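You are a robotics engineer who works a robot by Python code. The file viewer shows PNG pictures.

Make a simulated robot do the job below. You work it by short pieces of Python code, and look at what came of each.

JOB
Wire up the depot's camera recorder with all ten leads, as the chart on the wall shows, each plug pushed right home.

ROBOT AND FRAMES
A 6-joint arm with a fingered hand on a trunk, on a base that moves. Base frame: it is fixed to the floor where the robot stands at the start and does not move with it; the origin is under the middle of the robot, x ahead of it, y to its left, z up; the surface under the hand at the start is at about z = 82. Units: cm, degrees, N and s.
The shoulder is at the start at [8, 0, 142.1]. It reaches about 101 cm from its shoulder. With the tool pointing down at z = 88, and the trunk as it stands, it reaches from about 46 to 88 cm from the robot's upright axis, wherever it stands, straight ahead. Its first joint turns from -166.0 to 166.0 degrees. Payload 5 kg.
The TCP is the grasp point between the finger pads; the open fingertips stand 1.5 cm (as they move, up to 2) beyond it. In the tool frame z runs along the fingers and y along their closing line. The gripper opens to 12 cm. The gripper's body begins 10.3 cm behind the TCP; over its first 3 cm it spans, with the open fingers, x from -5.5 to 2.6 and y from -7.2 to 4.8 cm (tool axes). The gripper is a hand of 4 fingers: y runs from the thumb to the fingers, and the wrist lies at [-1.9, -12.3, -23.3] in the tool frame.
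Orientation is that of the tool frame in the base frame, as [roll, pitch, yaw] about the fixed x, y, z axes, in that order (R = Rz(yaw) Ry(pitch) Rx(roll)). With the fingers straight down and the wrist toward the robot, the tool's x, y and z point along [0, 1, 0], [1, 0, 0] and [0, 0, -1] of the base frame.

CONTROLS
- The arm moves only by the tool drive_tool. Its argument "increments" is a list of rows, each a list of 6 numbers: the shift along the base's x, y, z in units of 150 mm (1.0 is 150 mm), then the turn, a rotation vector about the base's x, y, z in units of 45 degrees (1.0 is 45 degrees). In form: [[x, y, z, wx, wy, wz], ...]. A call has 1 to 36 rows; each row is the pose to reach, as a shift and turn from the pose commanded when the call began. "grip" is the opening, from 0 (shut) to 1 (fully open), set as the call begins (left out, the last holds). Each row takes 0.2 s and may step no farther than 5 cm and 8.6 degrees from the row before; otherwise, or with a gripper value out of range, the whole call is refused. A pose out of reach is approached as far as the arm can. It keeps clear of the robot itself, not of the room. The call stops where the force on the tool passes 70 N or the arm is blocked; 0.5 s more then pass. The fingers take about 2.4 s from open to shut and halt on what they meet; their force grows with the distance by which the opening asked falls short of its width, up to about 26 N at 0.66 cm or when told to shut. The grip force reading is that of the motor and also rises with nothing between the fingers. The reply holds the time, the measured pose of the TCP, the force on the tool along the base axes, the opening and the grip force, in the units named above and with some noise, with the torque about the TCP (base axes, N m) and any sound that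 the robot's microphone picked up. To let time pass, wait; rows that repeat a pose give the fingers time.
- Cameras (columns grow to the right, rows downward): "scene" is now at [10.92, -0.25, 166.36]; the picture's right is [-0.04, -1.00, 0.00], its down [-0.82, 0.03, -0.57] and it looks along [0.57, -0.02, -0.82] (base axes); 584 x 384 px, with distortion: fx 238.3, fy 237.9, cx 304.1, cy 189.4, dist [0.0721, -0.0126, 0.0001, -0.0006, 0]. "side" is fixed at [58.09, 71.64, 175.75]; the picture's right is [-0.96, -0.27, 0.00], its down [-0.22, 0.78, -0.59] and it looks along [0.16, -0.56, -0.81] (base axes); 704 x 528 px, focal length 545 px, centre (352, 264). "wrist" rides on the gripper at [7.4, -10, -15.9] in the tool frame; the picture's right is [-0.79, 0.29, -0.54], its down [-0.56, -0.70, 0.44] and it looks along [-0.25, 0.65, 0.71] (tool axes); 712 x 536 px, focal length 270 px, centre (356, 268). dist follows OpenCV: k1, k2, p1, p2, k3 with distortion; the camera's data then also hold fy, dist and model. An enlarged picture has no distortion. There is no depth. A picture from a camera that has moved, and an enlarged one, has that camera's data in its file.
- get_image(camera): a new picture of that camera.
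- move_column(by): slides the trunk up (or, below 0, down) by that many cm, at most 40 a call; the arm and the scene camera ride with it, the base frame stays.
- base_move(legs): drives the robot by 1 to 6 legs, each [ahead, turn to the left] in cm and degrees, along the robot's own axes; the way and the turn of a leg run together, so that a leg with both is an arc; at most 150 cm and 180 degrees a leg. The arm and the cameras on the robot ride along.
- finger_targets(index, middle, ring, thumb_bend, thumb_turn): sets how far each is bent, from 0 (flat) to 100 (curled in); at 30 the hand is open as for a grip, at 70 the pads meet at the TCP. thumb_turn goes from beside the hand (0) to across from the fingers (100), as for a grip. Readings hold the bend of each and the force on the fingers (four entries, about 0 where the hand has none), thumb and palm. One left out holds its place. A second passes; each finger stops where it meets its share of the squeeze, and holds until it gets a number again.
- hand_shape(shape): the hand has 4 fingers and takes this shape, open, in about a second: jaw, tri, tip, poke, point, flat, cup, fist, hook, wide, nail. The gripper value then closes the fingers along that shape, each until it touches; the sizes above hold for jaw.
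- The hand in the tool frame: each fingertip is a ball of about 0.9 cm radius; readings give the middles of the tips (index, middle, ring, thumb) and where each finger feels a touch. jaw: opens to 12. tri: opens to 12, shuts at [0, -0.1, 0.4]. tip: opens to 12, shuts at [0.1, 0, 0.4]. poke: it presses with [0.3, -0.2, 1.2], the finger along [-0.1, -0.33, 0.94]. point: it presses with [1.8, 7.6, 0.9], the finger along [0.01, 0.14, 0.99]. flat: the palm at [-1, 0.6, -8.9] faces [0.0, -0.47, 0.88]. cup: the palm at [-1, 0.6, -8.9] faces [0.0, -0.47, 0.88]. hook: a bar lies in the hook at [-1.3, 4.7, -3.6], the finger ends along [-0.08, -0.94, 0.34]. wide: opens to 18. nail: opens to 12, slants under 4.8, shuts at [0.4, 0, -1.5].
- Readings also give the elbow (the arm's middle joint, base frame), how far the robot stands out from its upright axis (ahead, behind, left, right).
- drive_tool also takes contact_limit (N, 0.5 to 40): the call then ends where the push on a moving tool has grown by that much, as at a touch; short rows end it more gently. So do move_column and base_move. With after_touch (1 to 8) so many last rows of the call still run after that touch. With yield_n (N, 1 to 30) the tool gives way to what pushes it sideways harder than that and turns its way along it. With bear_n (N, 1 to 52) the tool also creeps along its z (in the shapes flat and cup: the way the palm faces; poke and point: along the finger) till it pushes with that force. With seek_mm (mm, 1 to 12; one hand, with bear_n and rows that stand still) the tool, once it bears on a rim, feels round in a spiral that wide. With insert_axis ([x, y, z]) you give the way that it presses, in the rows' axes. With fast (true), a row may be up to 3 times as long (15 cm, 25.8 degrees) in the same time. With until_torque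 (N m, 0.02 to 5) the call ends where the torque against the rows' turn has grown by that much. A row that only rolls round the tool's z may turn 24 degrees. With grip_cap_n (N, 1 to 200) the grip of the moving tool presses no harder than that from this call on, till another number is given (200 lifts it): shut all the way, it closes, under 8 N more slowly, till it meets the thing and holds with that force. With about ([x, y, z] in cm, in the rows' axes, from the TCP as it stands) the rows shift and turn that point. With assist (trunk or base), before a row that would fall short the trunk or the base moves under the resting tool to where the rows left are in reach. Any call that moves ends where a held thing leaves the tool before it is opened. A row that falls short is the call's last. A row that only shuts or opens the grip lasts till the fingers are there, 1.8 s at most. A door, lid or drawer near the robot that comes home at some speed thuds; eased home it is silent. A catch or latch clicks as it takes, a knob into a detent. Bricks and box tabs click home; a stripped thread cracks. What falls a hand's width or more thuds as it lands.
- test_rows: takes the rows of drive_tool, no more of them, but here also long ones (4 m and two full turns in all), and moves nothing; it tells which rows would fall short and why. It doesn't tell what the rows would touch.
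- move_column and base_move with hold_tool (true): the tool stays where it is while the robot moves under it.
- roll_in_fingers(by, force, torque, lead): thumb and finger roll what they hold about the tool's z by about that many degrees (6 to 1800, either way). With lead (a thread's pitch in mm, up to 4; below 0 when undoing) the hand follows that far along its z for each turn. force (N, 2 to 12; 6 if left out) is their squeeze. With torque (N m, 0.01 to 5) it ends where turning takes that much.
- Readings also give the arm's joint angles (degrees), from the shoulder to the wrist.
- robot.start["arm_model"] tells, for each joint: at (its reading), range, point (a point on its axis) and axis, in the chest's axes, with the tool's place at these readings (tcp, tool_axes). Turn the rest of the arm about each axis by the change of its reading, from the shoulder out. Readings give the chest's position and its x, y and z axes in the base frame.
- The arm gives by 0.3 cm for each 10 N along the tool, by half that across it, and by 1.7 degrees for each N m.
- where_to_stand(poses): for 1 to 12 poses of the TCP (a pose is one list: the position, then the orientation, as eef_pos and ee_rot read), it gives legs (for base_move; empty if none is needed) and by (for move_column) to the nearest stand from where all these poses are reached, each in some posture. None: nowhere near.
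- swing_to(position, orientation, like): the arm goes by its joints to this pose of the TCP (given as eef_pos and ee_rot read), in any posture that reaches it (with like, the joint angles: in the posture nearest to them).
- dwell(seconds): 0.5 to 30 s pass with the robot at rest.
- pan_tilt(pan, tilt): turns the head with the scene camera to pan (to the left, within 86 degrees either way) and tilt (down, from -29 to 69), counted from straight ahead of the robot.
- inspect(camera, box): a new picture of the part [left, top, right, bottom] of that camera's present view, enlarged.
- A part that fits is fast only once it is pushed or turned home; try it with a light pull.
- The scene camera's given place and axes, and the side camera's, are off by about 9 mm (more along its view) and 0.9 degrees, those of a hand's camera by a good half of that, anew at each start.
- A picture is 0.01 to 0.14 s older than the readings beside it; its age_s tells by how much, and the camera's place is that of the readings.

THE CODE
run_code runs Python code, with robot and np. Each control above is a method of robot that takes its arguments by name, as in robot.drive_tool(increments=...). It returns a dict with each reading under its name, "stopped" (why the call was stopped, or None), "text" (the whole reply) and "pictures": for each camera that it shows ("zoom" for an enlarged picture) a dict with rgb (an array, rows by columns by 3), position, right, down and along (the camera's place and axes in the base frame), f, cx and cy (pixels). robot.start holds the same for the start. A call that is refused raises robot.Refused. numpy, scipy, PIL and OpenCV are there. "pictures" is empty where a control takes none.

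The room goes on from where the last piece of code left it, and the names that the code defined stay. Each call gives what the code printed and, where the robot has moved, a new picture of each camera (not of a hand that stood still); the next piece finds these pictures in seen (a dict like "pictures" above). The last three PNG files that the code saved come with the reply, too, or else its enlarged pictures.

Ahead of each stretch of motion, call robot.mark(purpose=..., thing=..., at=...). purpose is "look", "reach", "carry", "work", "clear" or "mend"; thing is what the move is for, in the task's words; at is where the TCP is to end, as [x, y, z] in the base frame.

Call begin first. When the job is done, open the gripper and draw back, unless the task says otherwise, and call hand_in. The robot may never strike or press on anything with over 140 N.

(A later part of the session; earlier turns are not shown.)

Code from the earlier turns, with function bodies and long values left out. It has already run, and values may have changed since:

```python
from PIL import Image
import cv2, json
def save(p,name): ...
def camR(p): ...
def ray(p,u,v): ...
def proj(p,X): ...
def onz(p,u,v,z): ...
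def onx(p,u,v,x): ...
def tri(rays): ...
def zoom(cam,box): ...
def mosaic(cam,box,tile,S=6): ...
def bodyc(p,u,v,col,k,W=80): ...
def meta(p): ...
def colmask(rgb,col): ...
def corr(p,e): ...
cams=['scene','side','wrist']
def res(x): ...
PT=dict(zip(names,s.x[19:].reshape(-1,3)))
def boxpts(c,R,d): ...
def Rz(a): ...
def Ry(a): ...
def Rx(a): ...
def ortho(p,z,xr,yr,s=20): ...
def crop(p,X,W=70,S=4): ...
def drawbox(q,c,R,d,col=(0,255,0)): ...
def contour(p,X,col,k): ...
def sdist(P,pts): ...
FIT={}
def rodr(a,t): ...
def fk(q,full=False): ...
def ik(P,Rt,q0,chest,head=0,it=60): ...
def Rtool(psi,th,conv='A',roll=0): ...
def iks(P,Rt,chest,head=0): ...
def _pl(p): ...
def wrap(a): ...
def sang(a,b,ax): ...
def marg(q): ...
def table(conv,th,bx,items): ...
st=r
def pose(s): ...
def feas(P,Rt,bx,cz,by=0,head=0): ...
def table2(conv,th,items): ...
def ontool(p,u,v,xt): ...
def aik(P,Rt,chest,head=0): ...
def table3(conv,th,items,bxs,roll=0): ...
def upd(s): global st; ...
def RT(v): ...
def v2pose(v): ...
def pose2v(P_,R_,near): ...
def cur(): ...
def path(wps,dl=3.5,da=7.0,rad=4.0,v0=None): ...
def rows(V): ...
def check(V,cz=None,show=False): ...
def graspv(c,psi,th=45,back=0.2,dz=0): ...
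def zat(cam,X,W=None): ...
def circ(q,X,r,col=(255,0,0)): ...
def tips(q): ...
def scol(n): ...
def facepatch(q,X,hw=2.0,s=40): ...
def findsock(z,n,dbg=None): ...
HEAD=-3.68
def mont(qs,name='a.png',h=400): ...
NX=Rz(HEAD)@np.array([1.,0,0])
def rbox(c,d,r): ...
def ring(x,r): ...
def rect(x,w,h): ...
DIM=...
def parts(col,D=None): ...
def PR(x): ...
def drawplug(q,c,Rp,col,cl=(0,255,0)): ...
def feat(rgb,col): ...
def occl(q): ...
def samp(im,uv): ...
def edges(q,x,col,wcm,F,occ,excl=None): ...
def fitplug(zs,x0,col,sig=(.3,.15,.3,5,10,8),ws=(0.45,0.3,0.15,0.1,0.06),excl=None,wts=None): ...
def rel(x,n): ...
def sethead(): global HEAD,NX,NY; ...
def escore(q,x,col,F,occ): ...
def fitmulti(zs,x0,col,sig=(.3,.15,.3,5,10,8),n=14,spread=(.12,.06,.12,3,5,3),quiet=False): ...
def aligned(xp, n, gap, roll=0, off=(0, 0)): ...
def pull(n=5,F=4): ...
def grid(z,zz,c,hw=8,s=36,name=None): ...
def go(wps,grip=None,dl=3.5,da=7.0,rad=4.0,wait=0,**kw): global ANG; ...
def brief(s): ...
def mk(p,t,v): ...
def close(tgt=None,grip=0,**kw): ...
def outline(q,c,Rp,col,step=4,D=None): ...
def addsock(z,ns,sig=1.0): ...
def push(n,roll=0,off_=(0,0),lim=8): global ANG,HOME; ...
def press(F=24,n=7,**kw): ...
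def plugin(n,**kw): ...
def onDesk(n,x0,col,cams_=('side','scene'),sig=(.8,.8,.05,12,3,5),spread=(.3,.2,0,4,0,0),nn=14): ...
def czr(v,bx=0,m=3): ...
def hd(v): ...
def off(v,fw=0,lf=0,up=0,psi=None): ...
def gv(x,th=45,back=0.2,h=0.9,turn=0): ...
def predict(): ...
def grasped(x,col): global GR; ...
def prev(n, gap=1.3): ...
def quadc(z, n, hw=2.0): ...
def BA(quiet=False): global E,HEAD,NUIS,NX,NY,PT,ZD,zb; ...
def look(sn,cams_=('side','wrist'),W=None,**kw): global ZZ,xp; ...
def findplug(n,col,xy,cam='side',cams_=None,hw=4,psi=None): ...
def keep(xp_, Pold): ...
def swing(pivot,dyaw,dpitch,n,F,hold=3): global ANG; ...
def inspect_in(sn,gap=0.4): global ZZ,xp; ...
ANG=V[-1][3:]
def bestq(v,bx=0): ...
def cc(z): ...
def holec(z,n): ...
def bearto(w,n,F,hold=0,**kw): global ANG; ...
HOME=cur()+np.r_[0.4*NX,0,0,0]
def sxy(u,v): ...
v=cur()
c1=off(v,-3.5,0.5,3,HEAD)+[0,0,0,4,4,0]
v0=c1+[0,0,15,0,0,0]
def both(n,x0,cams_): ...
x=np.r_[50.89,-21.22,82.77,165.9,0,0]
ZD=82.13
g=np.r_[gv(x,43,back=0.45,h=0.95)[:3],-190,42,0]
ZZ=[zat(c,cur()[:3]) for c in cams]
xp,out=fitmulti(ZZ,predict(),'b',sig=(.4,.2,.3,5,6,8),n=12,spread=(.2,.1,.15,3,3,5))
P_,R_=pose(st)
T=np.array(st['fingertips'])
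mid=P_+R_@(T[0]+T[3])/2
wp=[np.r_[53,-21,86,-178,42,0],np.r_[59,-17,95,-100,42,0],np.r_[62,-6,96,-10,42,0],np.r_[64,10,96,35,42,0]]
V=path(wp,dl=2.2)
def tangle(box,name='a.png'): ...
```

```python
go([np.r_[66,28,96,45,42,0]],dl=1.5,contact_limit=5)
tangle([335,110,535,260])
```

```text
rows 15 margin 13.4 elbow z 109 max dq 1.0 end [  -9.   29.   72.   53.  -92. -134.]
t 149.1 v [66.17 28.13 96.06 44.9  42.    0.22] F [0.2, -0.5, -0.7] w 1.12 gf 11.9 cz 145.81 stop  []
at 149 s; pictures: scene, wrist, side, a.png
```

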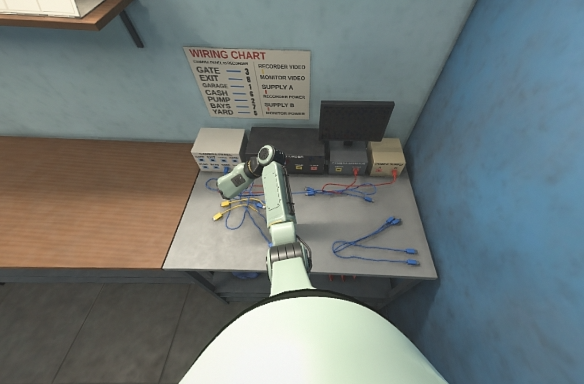

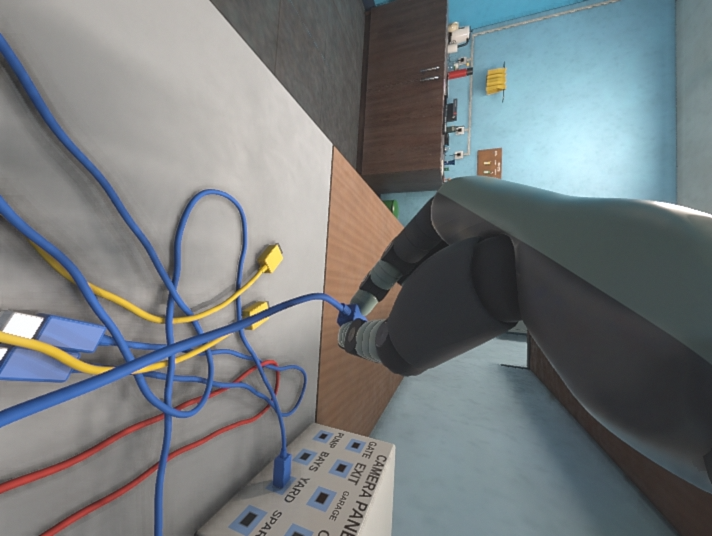

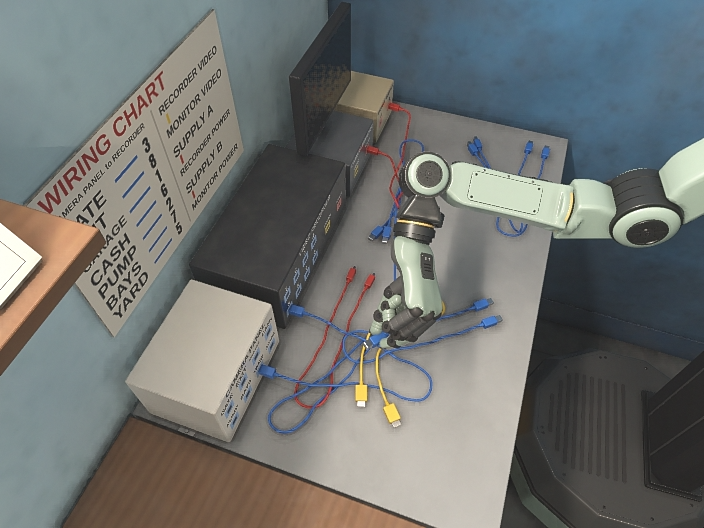

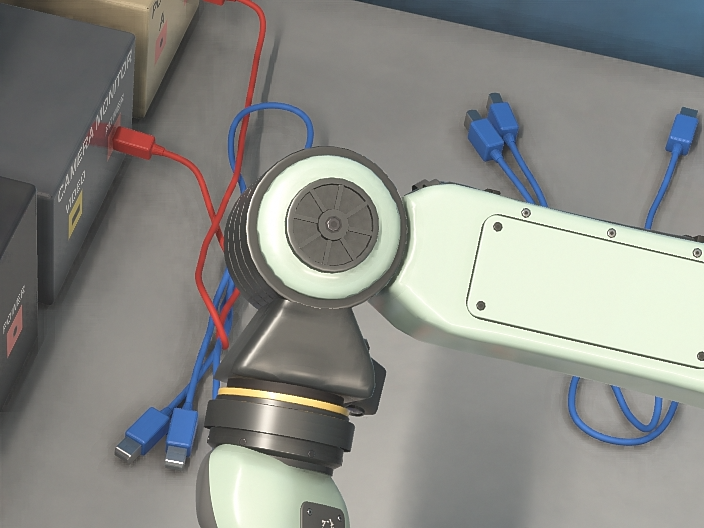

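```python
save(zoom('scene',[295,160,405,232]),'a.png')
```

```text
at 152 s; pictures: a.png
```

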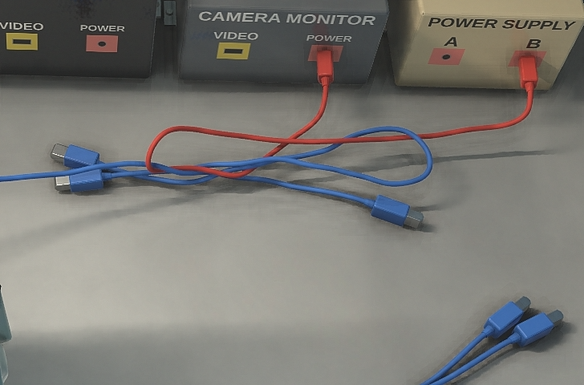

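```python
go([np.r_[67,47,96,45,42,0]],dl=1.5,contact_limit=5)
save(zoom('scene',[275,160,385,232]),'a.png'); print(czr(np.r_[66,55,96,45,42,0]),czr(np.r_[66,55,96,30,42,0]))
```

```text
rows 15 margin 23.7 elbow z 112 max dq 3.0 end [ -26.   42.   50.   51.  -73. -131.]
t 162.9 v [66.89 47.03 95.95 44.9  42.2  -0.22] F [0.1, -2.5, -1.4] w 1.3 gf 11.5 cz 145.81 stop  []
(106, 148) (110, 154)
at 163 s; pictures: scene, wrist, side, a.png
```

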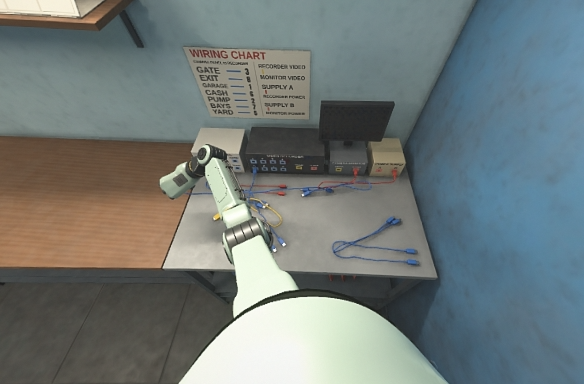

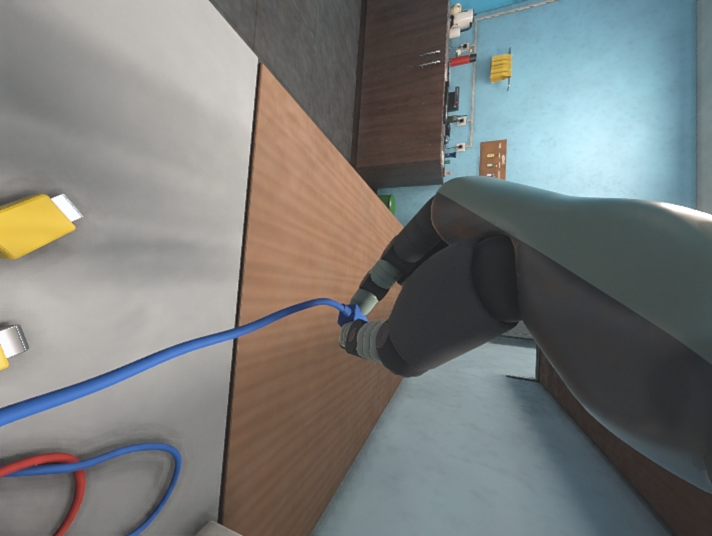

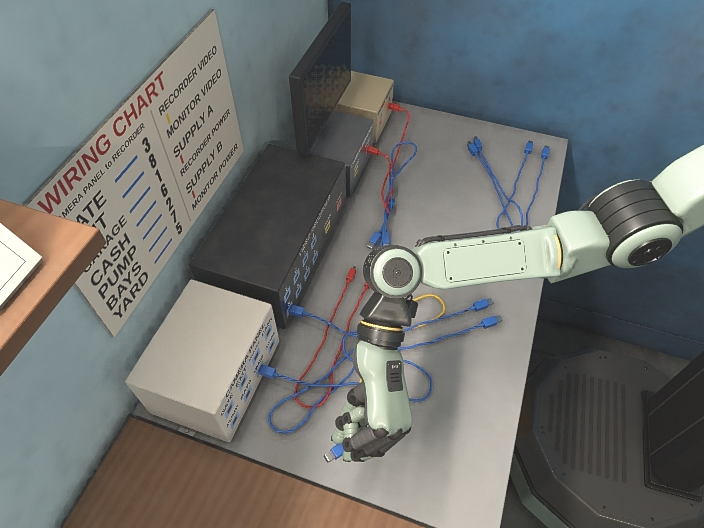

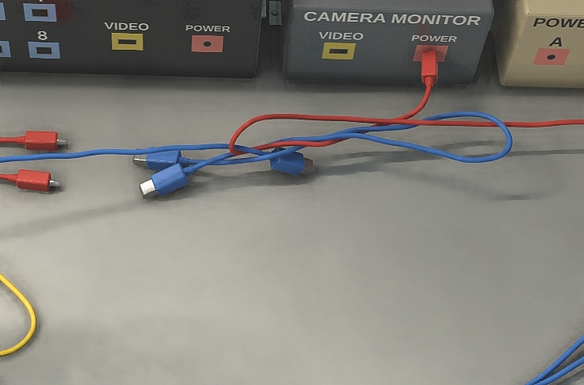

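```python
a=zoom('side',[335,150,452,238]); b=zoom('scene',[300,176,360,200])
mont([dict(rgb=a['rgb'][60:528,150:560]),dict(rgb=cv2.resize(b['rgb'],None,fx=1.4,fy=1.4))],h=530)
```

```text
at 163 s; pictures: a.png
```

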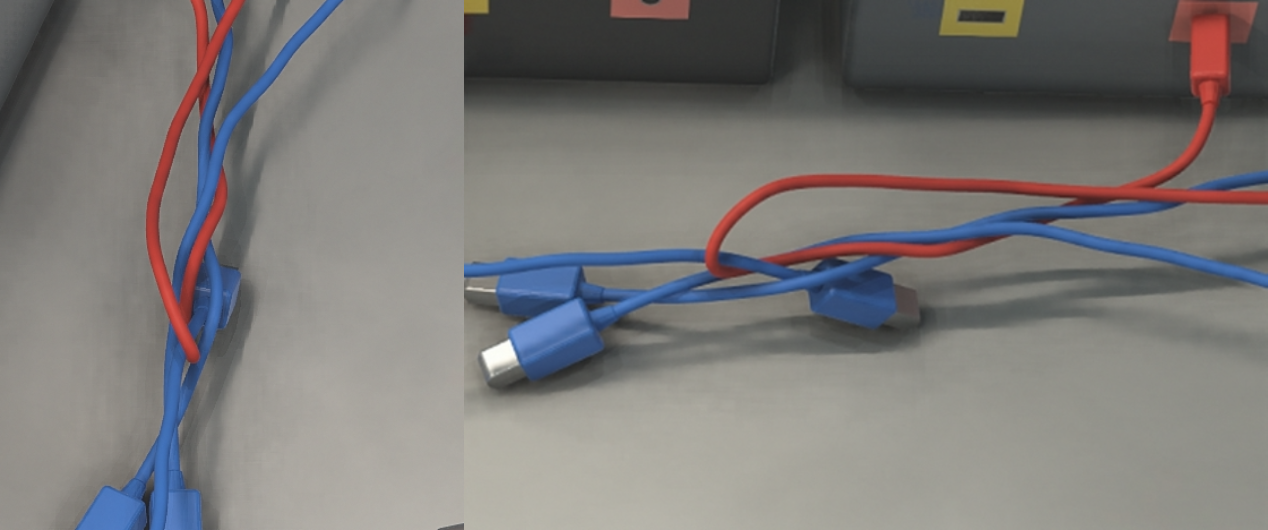

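```python
go([np.r_[66,55,97,40,42,0]],dl=1.0,contact_limit=4)
a=zoom('side',[335,150,452,268]); b=zoom('scene',[280,170,370,210])
mont([a,b],h=400)
```

```text
rows 11 margin 41.3 elbow z 118 max dq 1.0 end [ -33.   46.   43.   48.  -62. -124.]
t 166.1 v [66.18 52.34 96.43 41.7  41.9  -0.22] F [0.0, -4.8, -0.3] w 1.0 gf 25.9 cz 145.75 stop stopped in row 8: the force on the tool changed by as much as was asked; the commanded pose now lies on the ro []
at 166 s; pictures: scene, wrist, side, a.png
```

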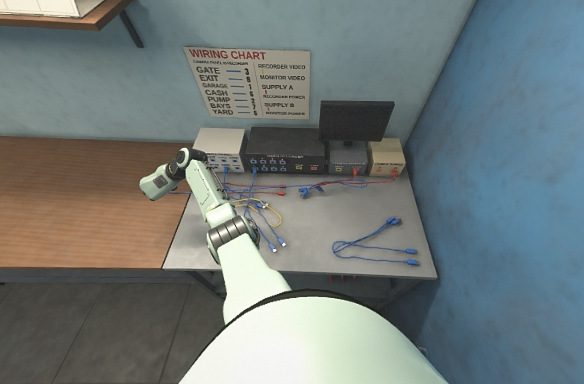

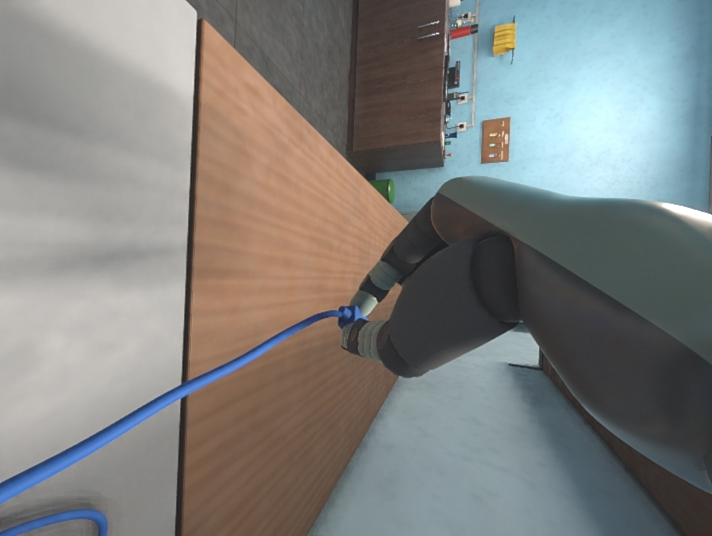

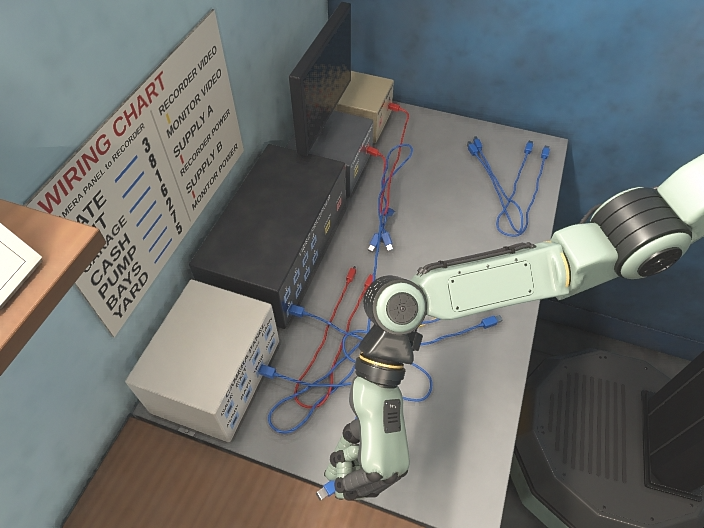

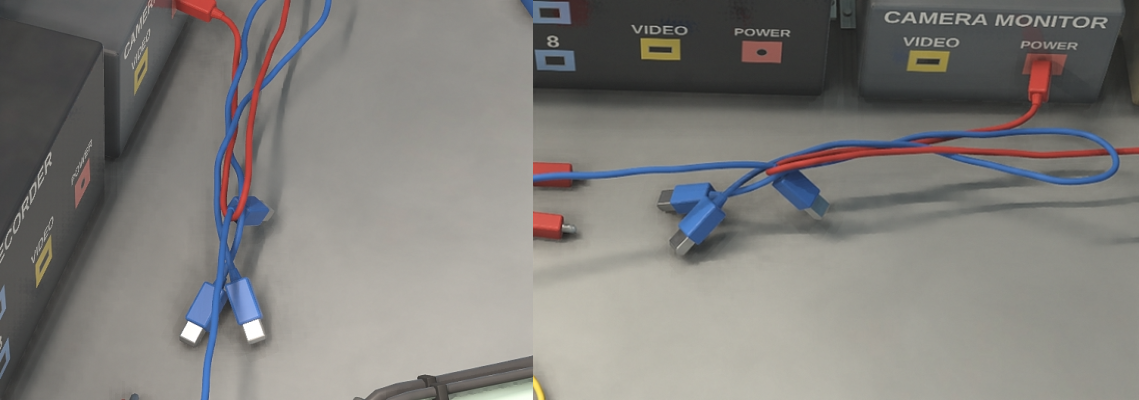

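```python
def setGR(xp):
    P_,R_=pose(st); T=np.array(st['fingertips']); mid=P_+R_@(T[0]+T[3])/2; c,Rp=PR(xp); d=Rp.T@(c-mid)
    GR.update(a=R_.T@Rp[:,0],back=d[0],h=-d[2]); print('in hand',d.round(2),'theta_eff',np.degrees(np.arctan2(GR['a'][2],abs(GR['a'][0]))).round(1))
x0=predict(); ZZ=[zat(c,x0[:3]) for c in ('side','wrist')]
xp,out=fitmulti(ZZ,x0,'b',sig=(.4,.15,.3,8,25,8),n=30,spread=(.2,.1,.15,4,12,4)); mont(out,h=300); print(x0,st['fingertips']); setGR(xp)
print(prev('BAYS'))
```

```text
plug [66.25 52.38 96.14 46.39  1.58 -8.39] sd [0.01 0.01 0.01 0.36 0.9  0.84] [74, 37] scores [110, 110, 110, 109, 109]
[66.56  52.632 96.186 44.341 -0.361 -7.775] [[0.25, 1.31, 0.45], [-1.08, -0.28, -6.85], [-3.31, -0.51, -7.79], [-0.08, -1.36, 0.27]]
in hand [ 0.14  0.04 -0.34] theta_eff 40.3
[82.225 39.842 85.888 -6.613 39.68   7.452]
at 170 s; pictures: a.png
```

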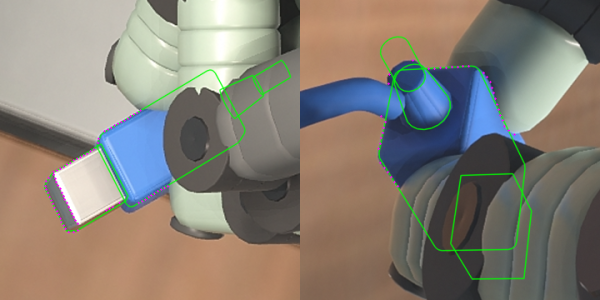

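```python
pre=prev('BAYS',1.3); hi=pre+[0,0,10,0,0,0]
mk('carry','blue lead plug to BAYS',pre); go([off(hi,-5,1,0,HEAD)+[0,0,0,8,0,0],hi],dl=2.5)
upd(robot.move_column(by=-10)); brief(st)
look('BAYS',n=16)
save(zoom('scene',[285,150,395,222]),'b.png')
```

```text
rows 11 margin 41.2 elbow z 116 max dq 5.0 end [-24.  44.  43.  33. -36. -88.]
t 172.4 v [82.43 39.8  96.01 -6.53 39.55  7.9 ] F [0.4, -0.5, 0.0] w 1.03 gf 11.4 cz 145.91 stop  []
t 174.2 v [82.31 40.   86.04 -6.55 39.66  7.96] F [0.5, 0.5, -0.3] w 1.33 gf 11.7 cz 135.85 stop  []
plug [82.49 40.13 85.61 -2.32  4.55  0.39] sd [0.01 0.01 0.01 0.36 0.52 0.91] [59, 54] scores [108, 104, 104, 104, 104]
BAYS tip rel [-1.13  0.4   0.23] body front rel [-2.5   0.36  0.12] ang [1.3 4.5 0.4]
vs predicted [ 0.21  0.02 -0.1 ] [4.3 4.5 0.6]
at 174 s; pictures: scene, wrist, side, a.png, b.png
```

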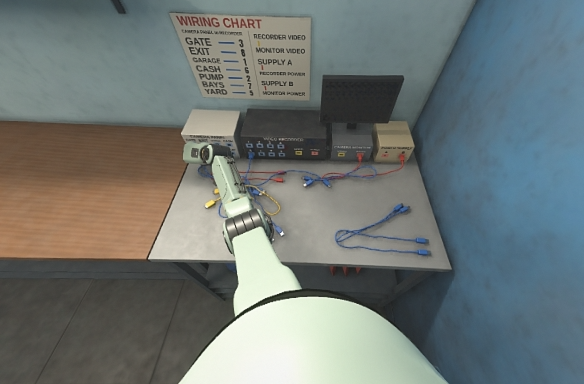

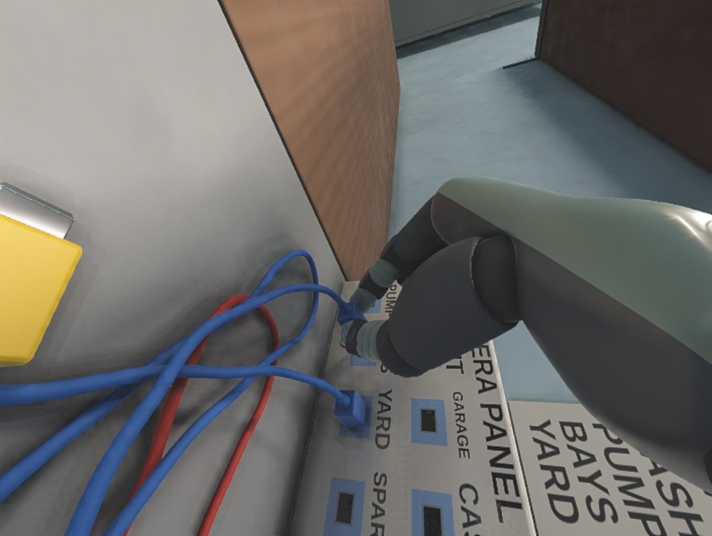

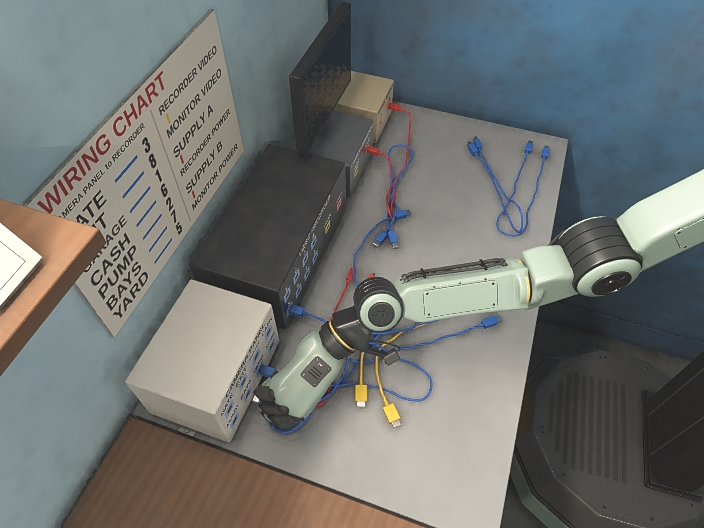

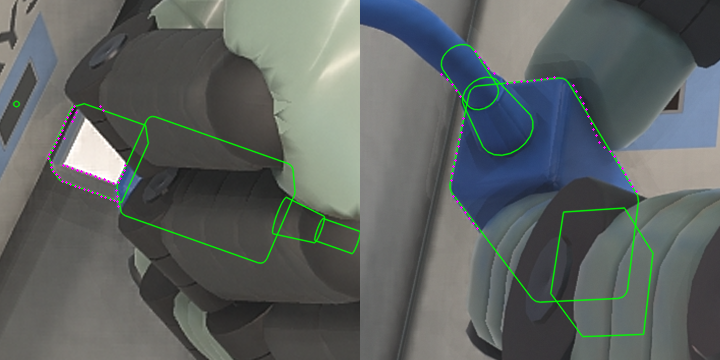

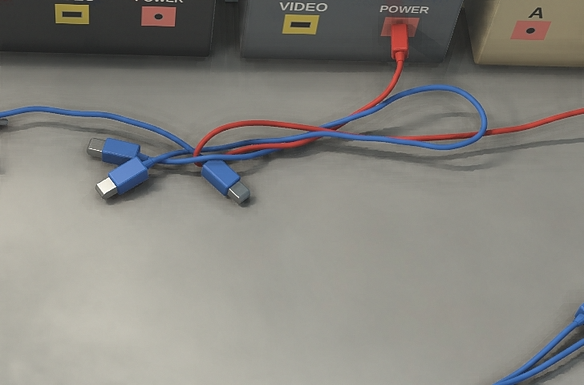

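```python
q=cc(ZZ[0]); ppc=q['f']/((xp[:3]-q['position'])@q['along']); W=3.2*ppc; k=crop(q,xp[:3]+0.5*PR(xp)[1][:,0],W,180/W)
P,R=pose(st); PIP=ontool(k,105,52,-4.45); print(PIP,st['fingertips'][2])
def knuckle(v):
    P_,R_=v2pose(v); a=np.linspace(0,6.3,40); pts=np.c_[np.full(40,PIP[0]),PIP[1]+0.95*np.cos(a),PIP[2]+0.95*np.sin(a)]
    return -(((P_+pts@R_.T)-PT['5'])@NX).max()
h=aligned(xp,'BAYS',0); print(h,knuckle(h),[knuckle(h+[0,0,0,0,d,0]) for d in (4,8)],'socket 5 had',knuckle(np.array([83.92,21.21,86.01,-10.14,43.19,10.45])))
```

```text
[-4.45   1.629 -3.734] [-3.31, -0.51, -7.79]
[84.812 39.512 86.043 -8.5   35.116  7.212] -0.3640052621174601 [np.float64(0.006655019401073797), np.float64(0.3841366797569823)] socket 5 had 0.12369889785373449
at 174 s; pictures: none, as the robot has not moved
```

```python
def push(n,roll=0,off_=(0,0),lim=8,end=0.35):
    global ANG,HOME
    nl=DIM[scol(n)]['nl']; a=aligned(xp,n,nl+0.45,roll,off_); b=aligned(xp,n,end,roll,off_); HOME=aligned(xp,n,0,roll,off_)
    mk('work','push plug home in '+n,HOME); v=cur()
    k=int(max(2,np.abs((a-v)[3:]).max()/3.5+1))
    V=np.vstack([np.linspace(v,a,k+1)[1:],np.linspace(a,b,6)[1:]])
    assert check(V); upd(robot.drive_tool(increments=rows(V),contact_limit=lim)); ANG=V[-1][3:]; brief(st)
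    d=Rz(HEAD).T@(cur()-HOME)[:3]; print('to home',d.round(2),'knuckle room %.2f'%knuckle(HOME)); return d[0]>-nl+0.3
def pivot(th,back=0):
    global ANG,HOME
    v=cur(); w=v.copy(); w[4]=th; w[:3]-=back*NX; n=int(abs(th-v[4])/6)+1
    V=np.vstack([[v]*2,np.linspace(v,w,n+1)[1:]]); assert check(V)
    upd(robot.drive_tool(increments=rows(V),grip=0,grip_cap_n=2)); ANG=w[3:]; brief(st)
    upd(robot.drive_tool(increments=[[0]*6]*3,grip=0,grip_cap_n=200)); brief(st); print(st['finger forces'])
if push('BAYS',lim=6,end=0.5):
    pivot(48)
    if st['grip_force']>10 and press(24,7):
        robot.mark(purpose='work',thing='light pull on plug in BAYS',at=st['eef_pos']); pull(5,3)
a=zoom('side',[360,185,430,255]); b=zoom('scene',[298,165,348,198])
mont([a,b],h=480)
```

```text
rows 7 margin 24.4 elbow z 111 max dq 4.0 end [-23.  53.  26.  38. -33. -92.]
t 176.1 v [84.12 39.53 86.03 -8.31 35.11  7.14] F [-2.0, 1.1, 0.5] w 1.22 gf 24.4 cz 135.85 stop  []
to home [-0.7  -0.03 -0.01] knuckle room -0.36
rows 5 margin 26.1 elbow z 109 max dq 6.0 end [-25.  43.  41.  31. -25. -91.]
t 177.6 v [84.29 39.51 85.96 -8.47 47.93  6.67] F [-2.4, 1.3, 0.7] w 1.43 gf 2.6 cz 135.85 stop  []
t 178.9 v [84.27 39.53 85.95 -8.47 47.93  6.67] F [-1.6, 0.5, -0.5] w 1.08 gf 11.6 cz 135.85 stop  ['mean force: [-1.62, 0.77, 0.33]']
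[11.6, 0.0, 0.0, 0.0, 11.2, 0.0]
t 180.6 v [85.24 39.57 86.07 -8.35 47.61  6.57] F [-24.5, -1.4, 6.0] w 1.26 gf 25.9 cz 135.79 stop  ['mean force: [-15.86, -0.71, 3.45]', 'heard: snap']
to home [0.42 0.08 0.02] [27.3, 0.0, 0.0, 0.1, 30.0, 0.1]
t 181.9 v [84.87 39.38 86.03 -8.72 48.15  6.84] F [5.7, 1.7, -1.8] w 1.06 gf 25.6 cz 135.78 stop  ['mean force: [-1.33, 2.38, 0.31]']
pull adv [-0.35 -0.21 -0.04]
at 182 s; pictures: scene, wrist, side, a.png
```

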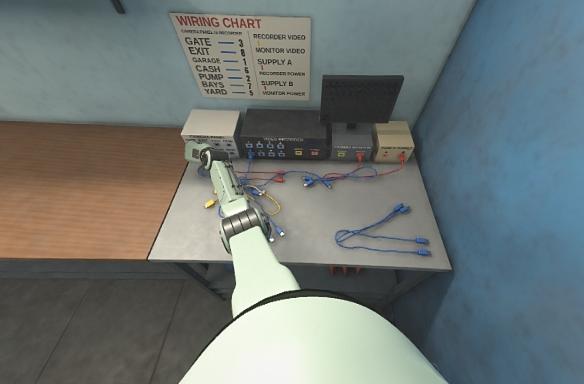

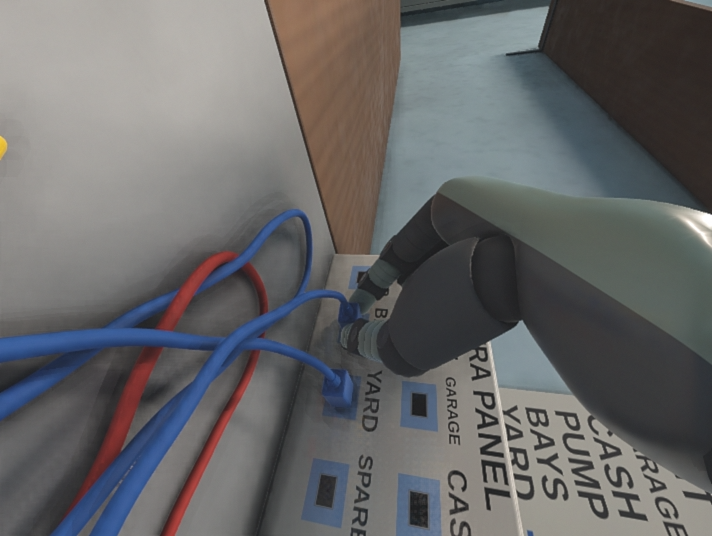

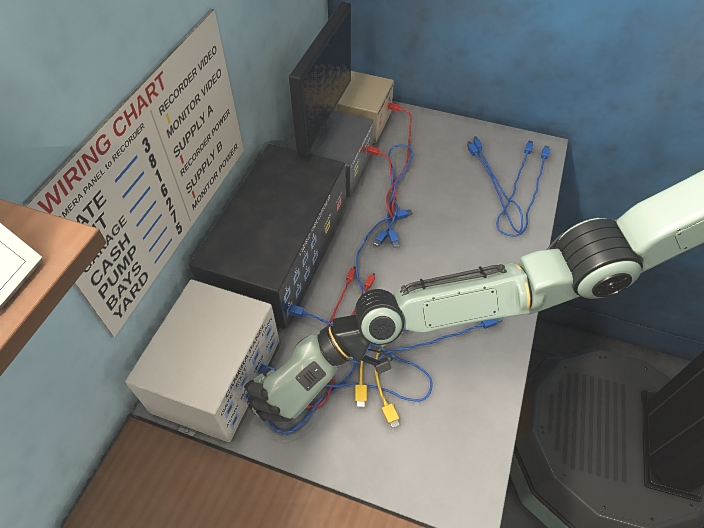

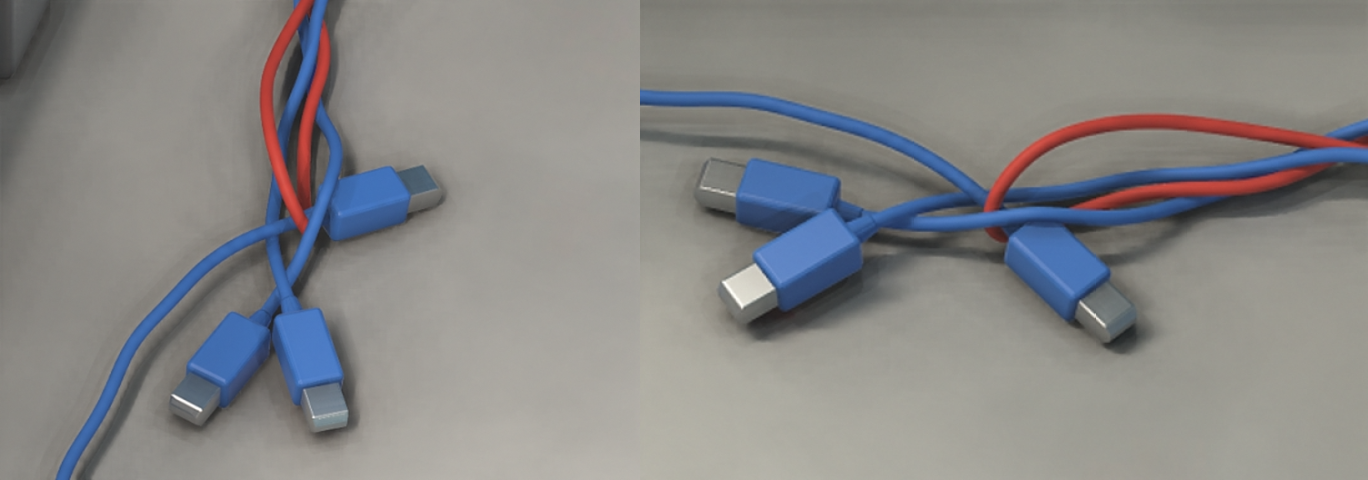

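```python
a=zoom('side',[340,133,457,221]); b=zoom('scene',[322,152,392,198])
Image.fromarray(cv2.resize(a['rgb'][:,130:520],None,fx=2,fy=2,interpolation=cv2.INTER_CUBIC)).save('a.png')
Image.fromarray(cv2.resize(b['rgb'][60:330],None,fx=2.2,fy=2.2,interpolation=cv2.INTER_CUBIC)).save('b.png')
```

```text
at 182 s; pictures: a.png, b.png
```

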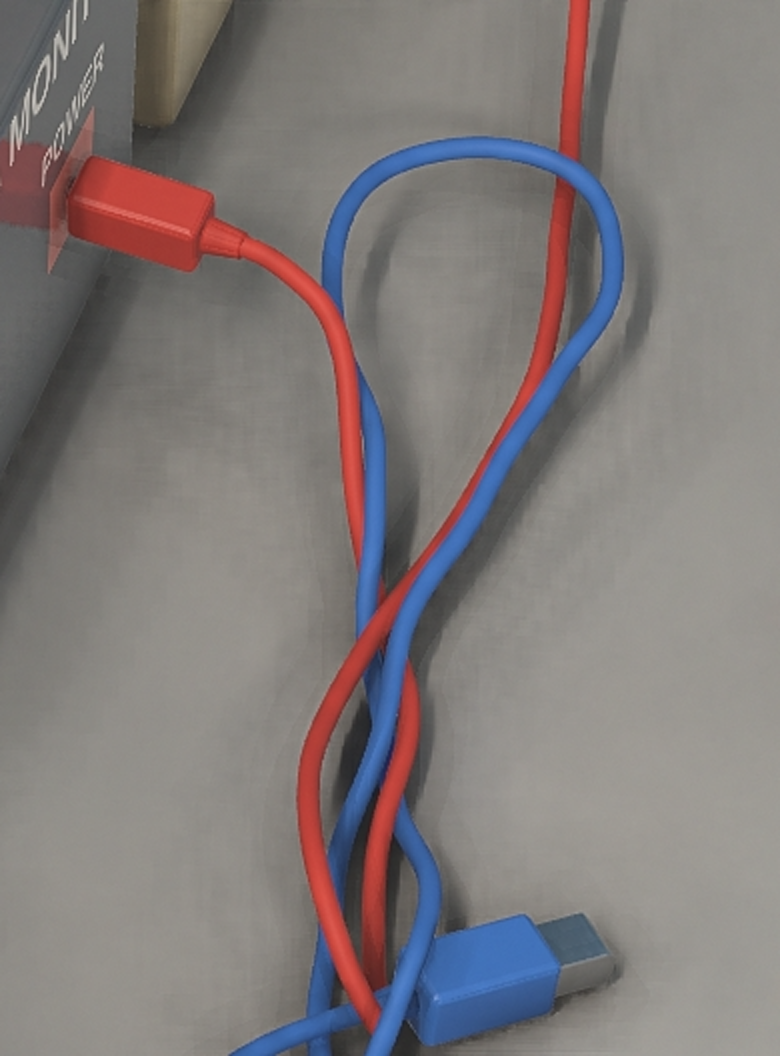

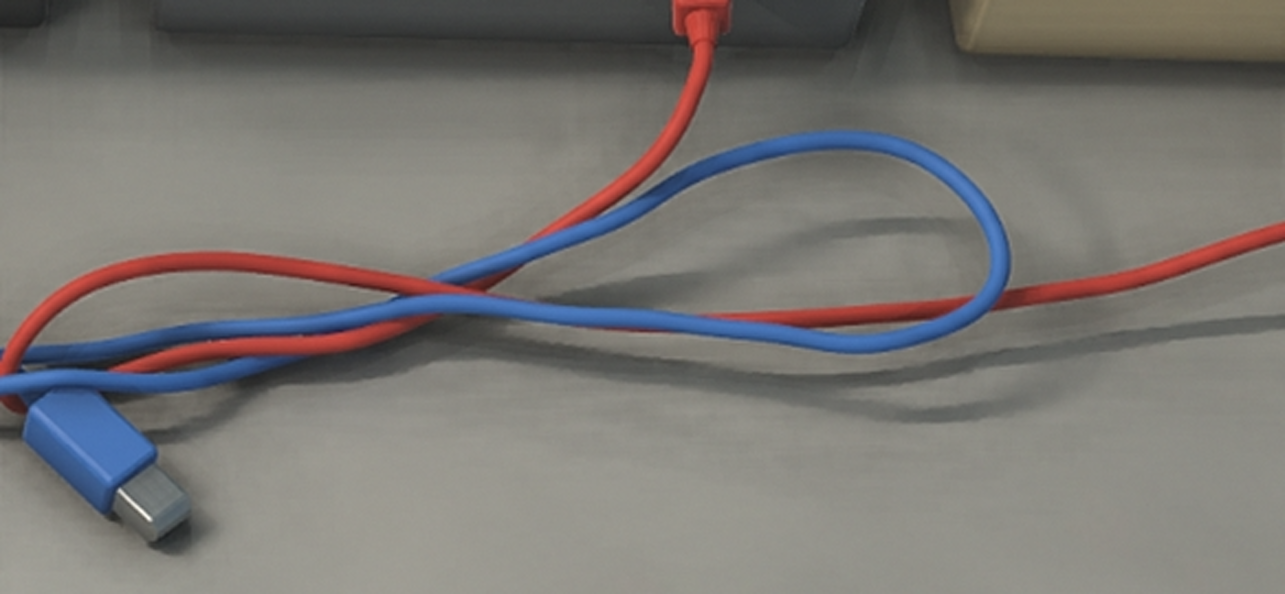

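```python
def fit3(n,xy,psi,cams_=('side','scene'),rolls=(0,45,90,135),z=None,nn=10):
    c=np.r_[xy,ZD+0.8 if z is None else z]; zs=[zat(k,c) for k in cams_]; best=None
    import io,contextlib
    for ro in rolls:
        f=io.StringIO()
        with contextlib.redirect_stdout(f): xx,out=fitmulti(zs,np.r_[c,psi,0,ro],'b',sig=(.6,.6,.4,15,15,25),spread=(.2,.2,.15,6,6,8),n=nn)
        sc=float(f.getvalue().split('scores [')[1].split(',')[0]); print(n,ro,xx.round(2),sc)
        if best is None or sc>best[0]: best=(sc,xx,out)
    FIT[n]=best[1]; return best[1],best[2]
a['cam']='side'; 
za=zoom('side',[360,185,430,255]); za['cam']='side'; zc=zoom('scene',[298,165,348,198]); zc['cam']='scene'
outs=[]
for n,ua,uc,psi in [('P1',(230,355),(788-640,195),72),('P2',(308,350),(808-640,258),120),('B5a',(370,203),(1056-640,270),-135)]:
    X,e=tri([ray(cc(za),ua[0]*1.1,ua[1]*1.1),ray(cc(zc),uc[0]*385/480,uc[1]*385/480)]); print(n,X,e)
    x,out=fit3(n,X[:2],psi,z=X[2]); outs+=out
mont(outs,h=240)
x1,o1=fitmulti([zat('side',PT['MP']-2*NX),zat('scene',PT['MP']-2*NX)],np.r_[PT['MP']-1.5*NX,HEAD,0,-15],'r',sig=(.5,.1,.1,5,5,25),spread=(.15,0,0,2,2,15)); rel(x1,'MP')
x1,o2=fitmulti([zat('side',PT['B']-2*NX),zat('scene',PT['B']-2*NX)],np.r_[PT['B']-1.5*NX,HEAD,0,-15],'r',sig=(.5,.1,.1,5,5,25),spread=(.15,0,0,2,2,15)); rel(x1,'B'); mont(o1+o2,'b.png',h=240)
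```

```text
P1 [72.819 -3.237 82.977] [np.float64(0.010332474876896336), np.float64(0.010332474876893219)]
P1 0 [72.87 -3.28 82.75 73.    1.9   4.68] 186.0
P1 45 [72.87 -3.27 82.76 72.87  1.91  5.28] 185.0
P1 90 [ 72.86  -3.25  82.78  73.18   2.56 107.27] 161.0
P1 135 [ 72.85  -3.25  82.82  73.83   4.13 107.73] 157.0
P2 [70.362 -3.751 83.324] [np.float64(0.07833203227895418), np.float64(0.07833203227896057)]
P2 0 [ 70.45  -3.8   83.11 119.4   -4.3   -3.71] 172.0
P2 45 [ 70.5   -3.95  83.06 119.04  -6.93  34.35] 131.0
P2 90 [ 70.47  -3.96  82.92 119.9   -4.3   73.33] 132.0
P2 135 [ 70.53  -4.    83.05 119.38  -4.37 135.41] 121.0
B5a [ 69.926 -10.755  82.97 ] [np.float64(0.012401975918576802), np.float64(0.012401975918595544)]
B5a 0 [  70.2   -10.68   82.97 -138.41   -6.61   -2.89] 186.0
B5a 45 [  70.18  -10.66   83.02 -146.26    1.56   77.35] 171.0
B5a 90 [  70.18  -10.69   82.98 -142.3    -3.31   76.4 ] 167.0
B5a 135 [  70.2   -10.7    82.97 -141.42   -4.08  176.23] 166.0
plug [ 80.66 -25.57  86.54  -6.34   3.09  -1.99] sd [0.01 0.01 0.01 0.64 0.78 1.36] [113, 45] scores [150, 150, 150, 150, 150]
MP tip rel [0.81 0.03 0.12] body front rel [-0.14  0.08  0.07] ang [-2.7  3.1 -2. ]
plug [ 79.6  -43.    86.57  -8.51   0.32  -4.2 ] sd [0.01 0.01 0.01 0.63 0.71 1.34] [102, 46] scores [136, 136, 136, 136, 136]
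B tip rel [0.85 0.01 0.04] body front rel [-0.09  0.09  0.03] ang [-4.9  0.3 -4.2]
at 182 s; pictures: a.png, b.png
```

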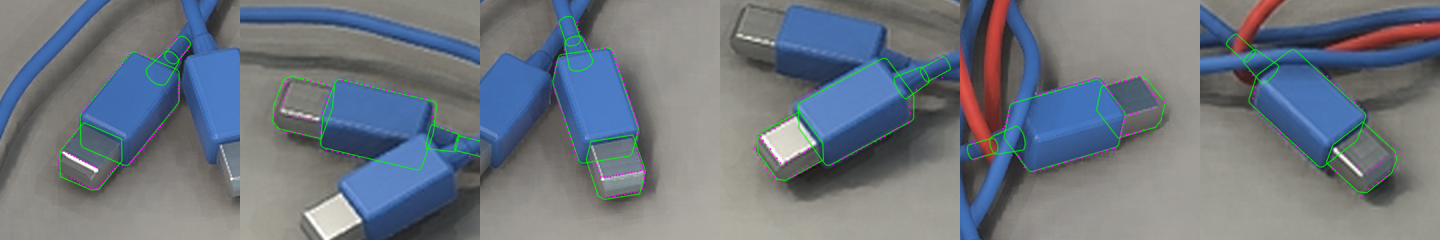

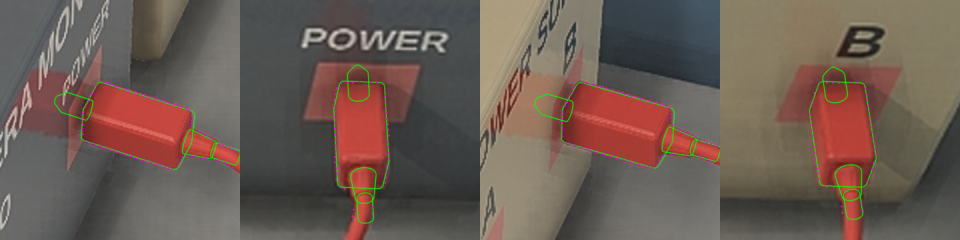

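```python
x=FIT['P1']
for th in (30,40,48):
    for ps in (55,63,73):
        v=np.r_[x[:2],83.1,ps,th,0]; P_,R_=v2pose(v); print(th,ps,bestq(v),czr(v),(P_+R_@[7.4,-10,-15.9]).round(1))
print('A',czr(gv(x,-36)),[(n,th,czr(np.r_[PT[n]-1.5*NX,HEAD-180+dy,-th,0])) for n in ('6','8') for th,dy in ((28,0),(56,-18))])
print('B5a',czr(gv(FIT['B5a'],48)))
```

```text
30 55 (np.float64(5.4), 127, array([  15.,   64.,   18., -142.,  110.,   14.])) (127, 127) [ 72.7 -20.9  93.6]
30 63 (np.float64(-2.9), 120, array([  14.,   70.,   17.,   36., -118., -169.])) None [ 75.2 -20.8  93.6]
30 73 (-99, None, None) None [ 78.2 -20.1  93.6]
40 55 (np.float64(6.0), 128, array([  18.,   61.,   20., -135.,  109.,    8.])) None [ 71.8 -22.2  90.9]
40 63 (np.float64(-1.8), 121, array([  17.,   68.,   18., -137.,  117.,    5.])) None [ 74.5 -22.2  90.9]
40 73 (-99, None, None) None [ 77.7 -21.6  90.9]
48 55 (np.float64(6.8), 128, array([  20.,   60.,   19., -130.,  108.,    2.])) None [ 71.3 -23.   88.6]
48 63 (np.float64(-3.3), 120, array([  19.,   66.,   21., -130.,  118.,    3.])) None [ 74.  -23.   88.6]
48 73 (-99, None, None) None [ 77.5 -22.5  88.6]
A (130, 156) [('6', 28, (108, 132)), ('6', 56, (112, 122)), ('8', 28, (116, 140)), ('8', 56, (119, 131))]
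B5a (117, 134)
at 182 s; pictures: none, as the robot has not moved
```

```python
zc=zoom('scene',[272,150,369,214]); zc['cam']='scene'; za=zat('side',[73,-6,83],140)
mont([grid(zc,83.0,[73,-6],9,32),grid(za,83.0,[73,-6],9,32)],h=576)
```

```text
at 182 s; pictures: a.png
```

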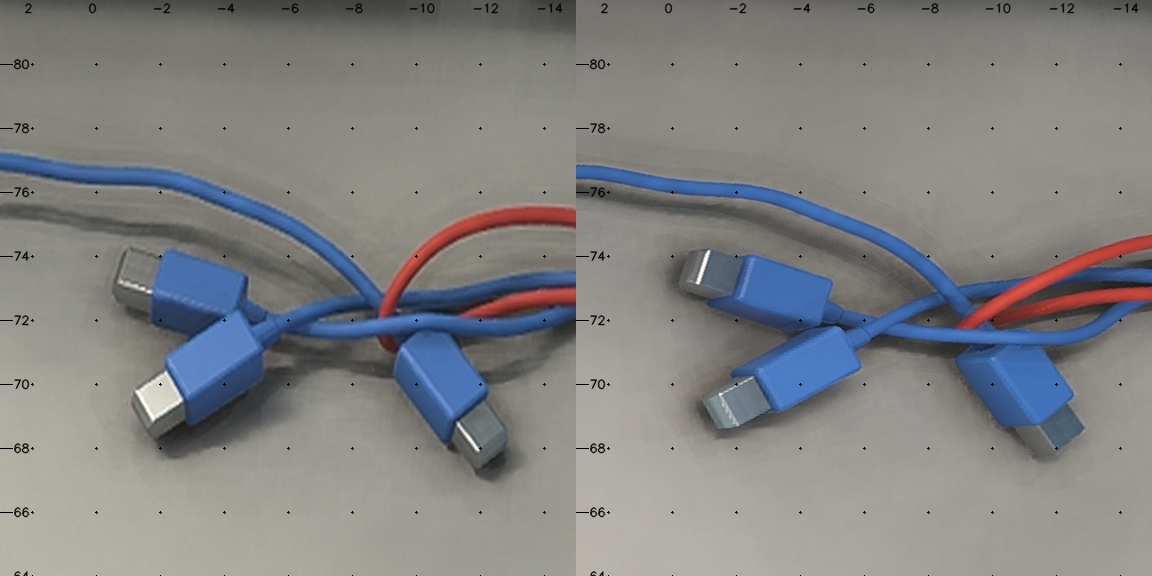

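```python
x=FIT['P1']; g=gv(x,-28,back=0.35,h=1.05); s0=np.r_[72.95,0.7,g[2],g[3:]]; s1=np.r_[73.4,-0.8,g[2],g[3:]]
v=cur(); c1=off(v,-3,0,3,HEAD)
wp=[c1,np.r_[75,24,95,-45,20,0],np.r_[73,4,90,-100,-24,0],off(s0,0,0,2.0)]
mk('reach','blue lead plug for recorder 6',wp[-1]); go(wp,grip=0.19,wait=2)
x1,o1=fitmulti([zat('side',PT['BAYS']-2*NX),zat('scene',PT['BAYS']-2*NX)],np.r_[PT['BAYS']-1.4*NX,HEAD,0,0],'b',sig=(.5,.05,.05,3,3,3)); rel(x1,'BAYS')
q1,q2=cc(zat('scene',x[:3])),cc(zat('wrist',x[:3],200))
for q in (q1,q2): tips(q); drawplug(q,*PR(x),'b')
mont([o1[0],q1,q2],h=330)
```

```text
rows 24 margin 31.9 elbow z 98 max dq 12.0 end [  9.  18.  90.  18. -67.  16.]
t 188.8 v [  72.6     0.64   85.24 -107.19  -28.4     0.35] F [0.3, -1.2, 0.2] w 2.48 gf 0.0 cz 135.81 stop  []
plug [84.9  39.58 85.66 -1.98 -1.71  3.92] sd [0.01 0.01 0.02 0.29 0.66 1.01] [128, 65] scores [187, 187, 187, 186, 186]
BAYS tip rel [ 1.31  0.02 -0.03] body front rel [-0.07 -0.02  0.01] ang [ 1.7 -1.7  3.9]
at 189 s; pictures: scene, wrist, side, a.png
```

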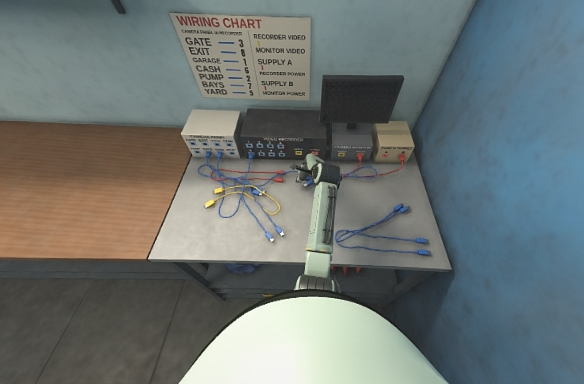

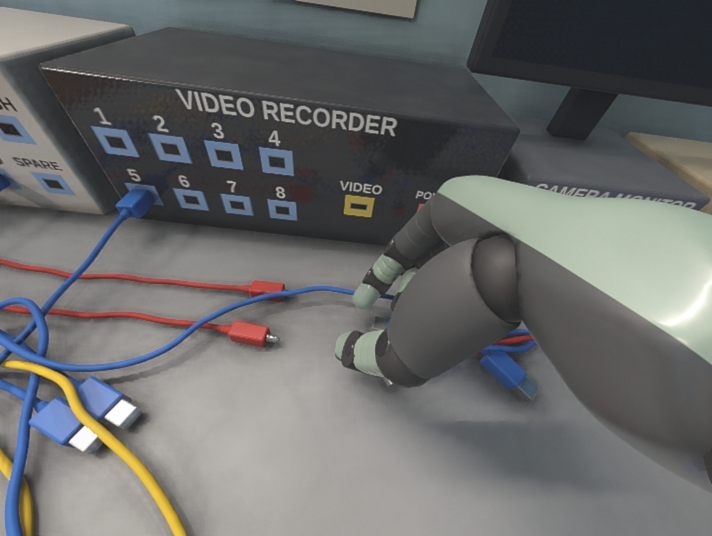

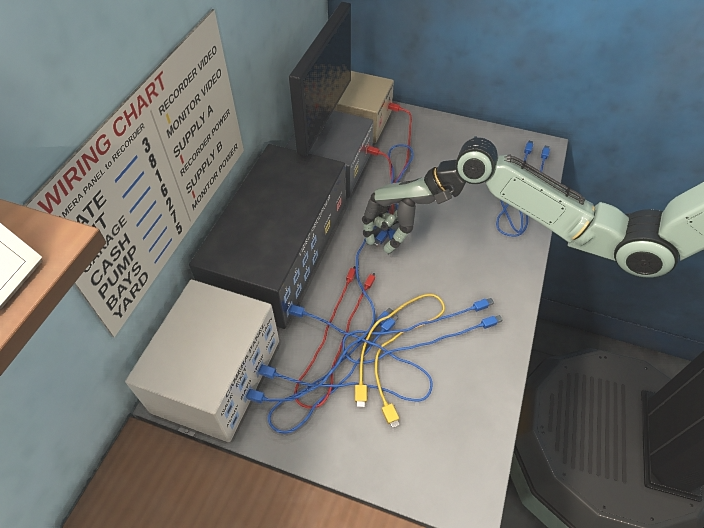

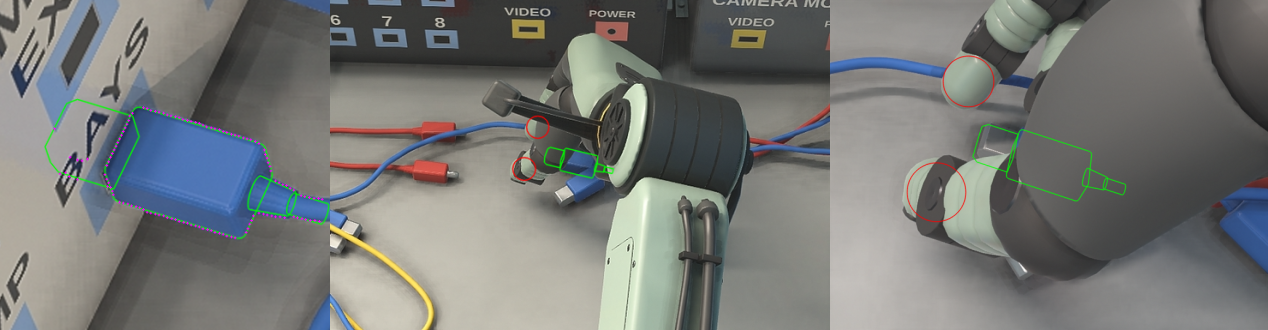

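```python
addsock(zat('wrist',(PT['2']+PT['7'])/2,200),list('1234678'),1.5); addsock(zat('wrist',PT['RV'],120),['RV'],1.5); BA(True); ZD=82.13
mk('reach','blue lead plug for recorder 6',g)
zz=83.42
go([np.r_[s0[:2],zz,s0[3:]],np.r_[s1[:2],zz,s1[3:]],np.r_[g[:2],zz-0.05,g[3:]],np.r_[g[:2],83.15,g[3:]]],dl=0.7,rad=0.6,contact_limit=4); print(g,st['finger forces'],st.get('touch'))
x,out=fitmulti([zat(c,x[:3]) for c in ('side','wrist')],x,'b',sig=(.5,.5,.1,10,4,6),spread=(.3,.2,0,4,0,0)); mont(out+[zat('side',[72,-6,83])],h=330)
```

```text
wrist [('2', np.float64(-0.17), np.float64(-0.02)), ('3', np.float64(-0.14), np.float64(-0.02)), ('4', np.float64(-0.14), np.float64(-0.0)), ('6', np.float64(-0.19), np.float64(0.01)), ('7', np.float64(-0.15), np.float64(0.03)), ('8', np.float64(-0.13), np.float64(0.02))]
wrist [('RV', np.float64(-0.1), np.float64(0.06))]
HEAD -3.65 ZD 82.21 rms 0.47 max socket change 0.02
rows 11 margin 49.1 elbow z 98 max dq 1.0 end [ 14.  19.  85.  22. -65.  10.]
t 192.3 v [  72.84   -3.7    83.18 -106.9   -27.6     0.  ] F [0.0, 0.9, 1.1] w 2.34 gf 0.1 cz 135.81 stop stopped in row 11: the force on the tool changed by as much as was asked; the commanded pose now lies on the r []
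[  72.772   -3.613   83.18  -106.995  -28.       0.   ] [0.1, 0.0, 0.0, 0.0, 0.9, 0.1] [None, None, None, [-0.98, -2.42, 0.0]]
plug [72.65 -4.71 82.72 78.91  1.83  9.02] sd [0.01 0.01 0.02 0.28 0.5  0.99] [116, 53] scores [134, 129, 81, 77, 62]
at 192 s; pictures: scene, wrist, side, a.png
```

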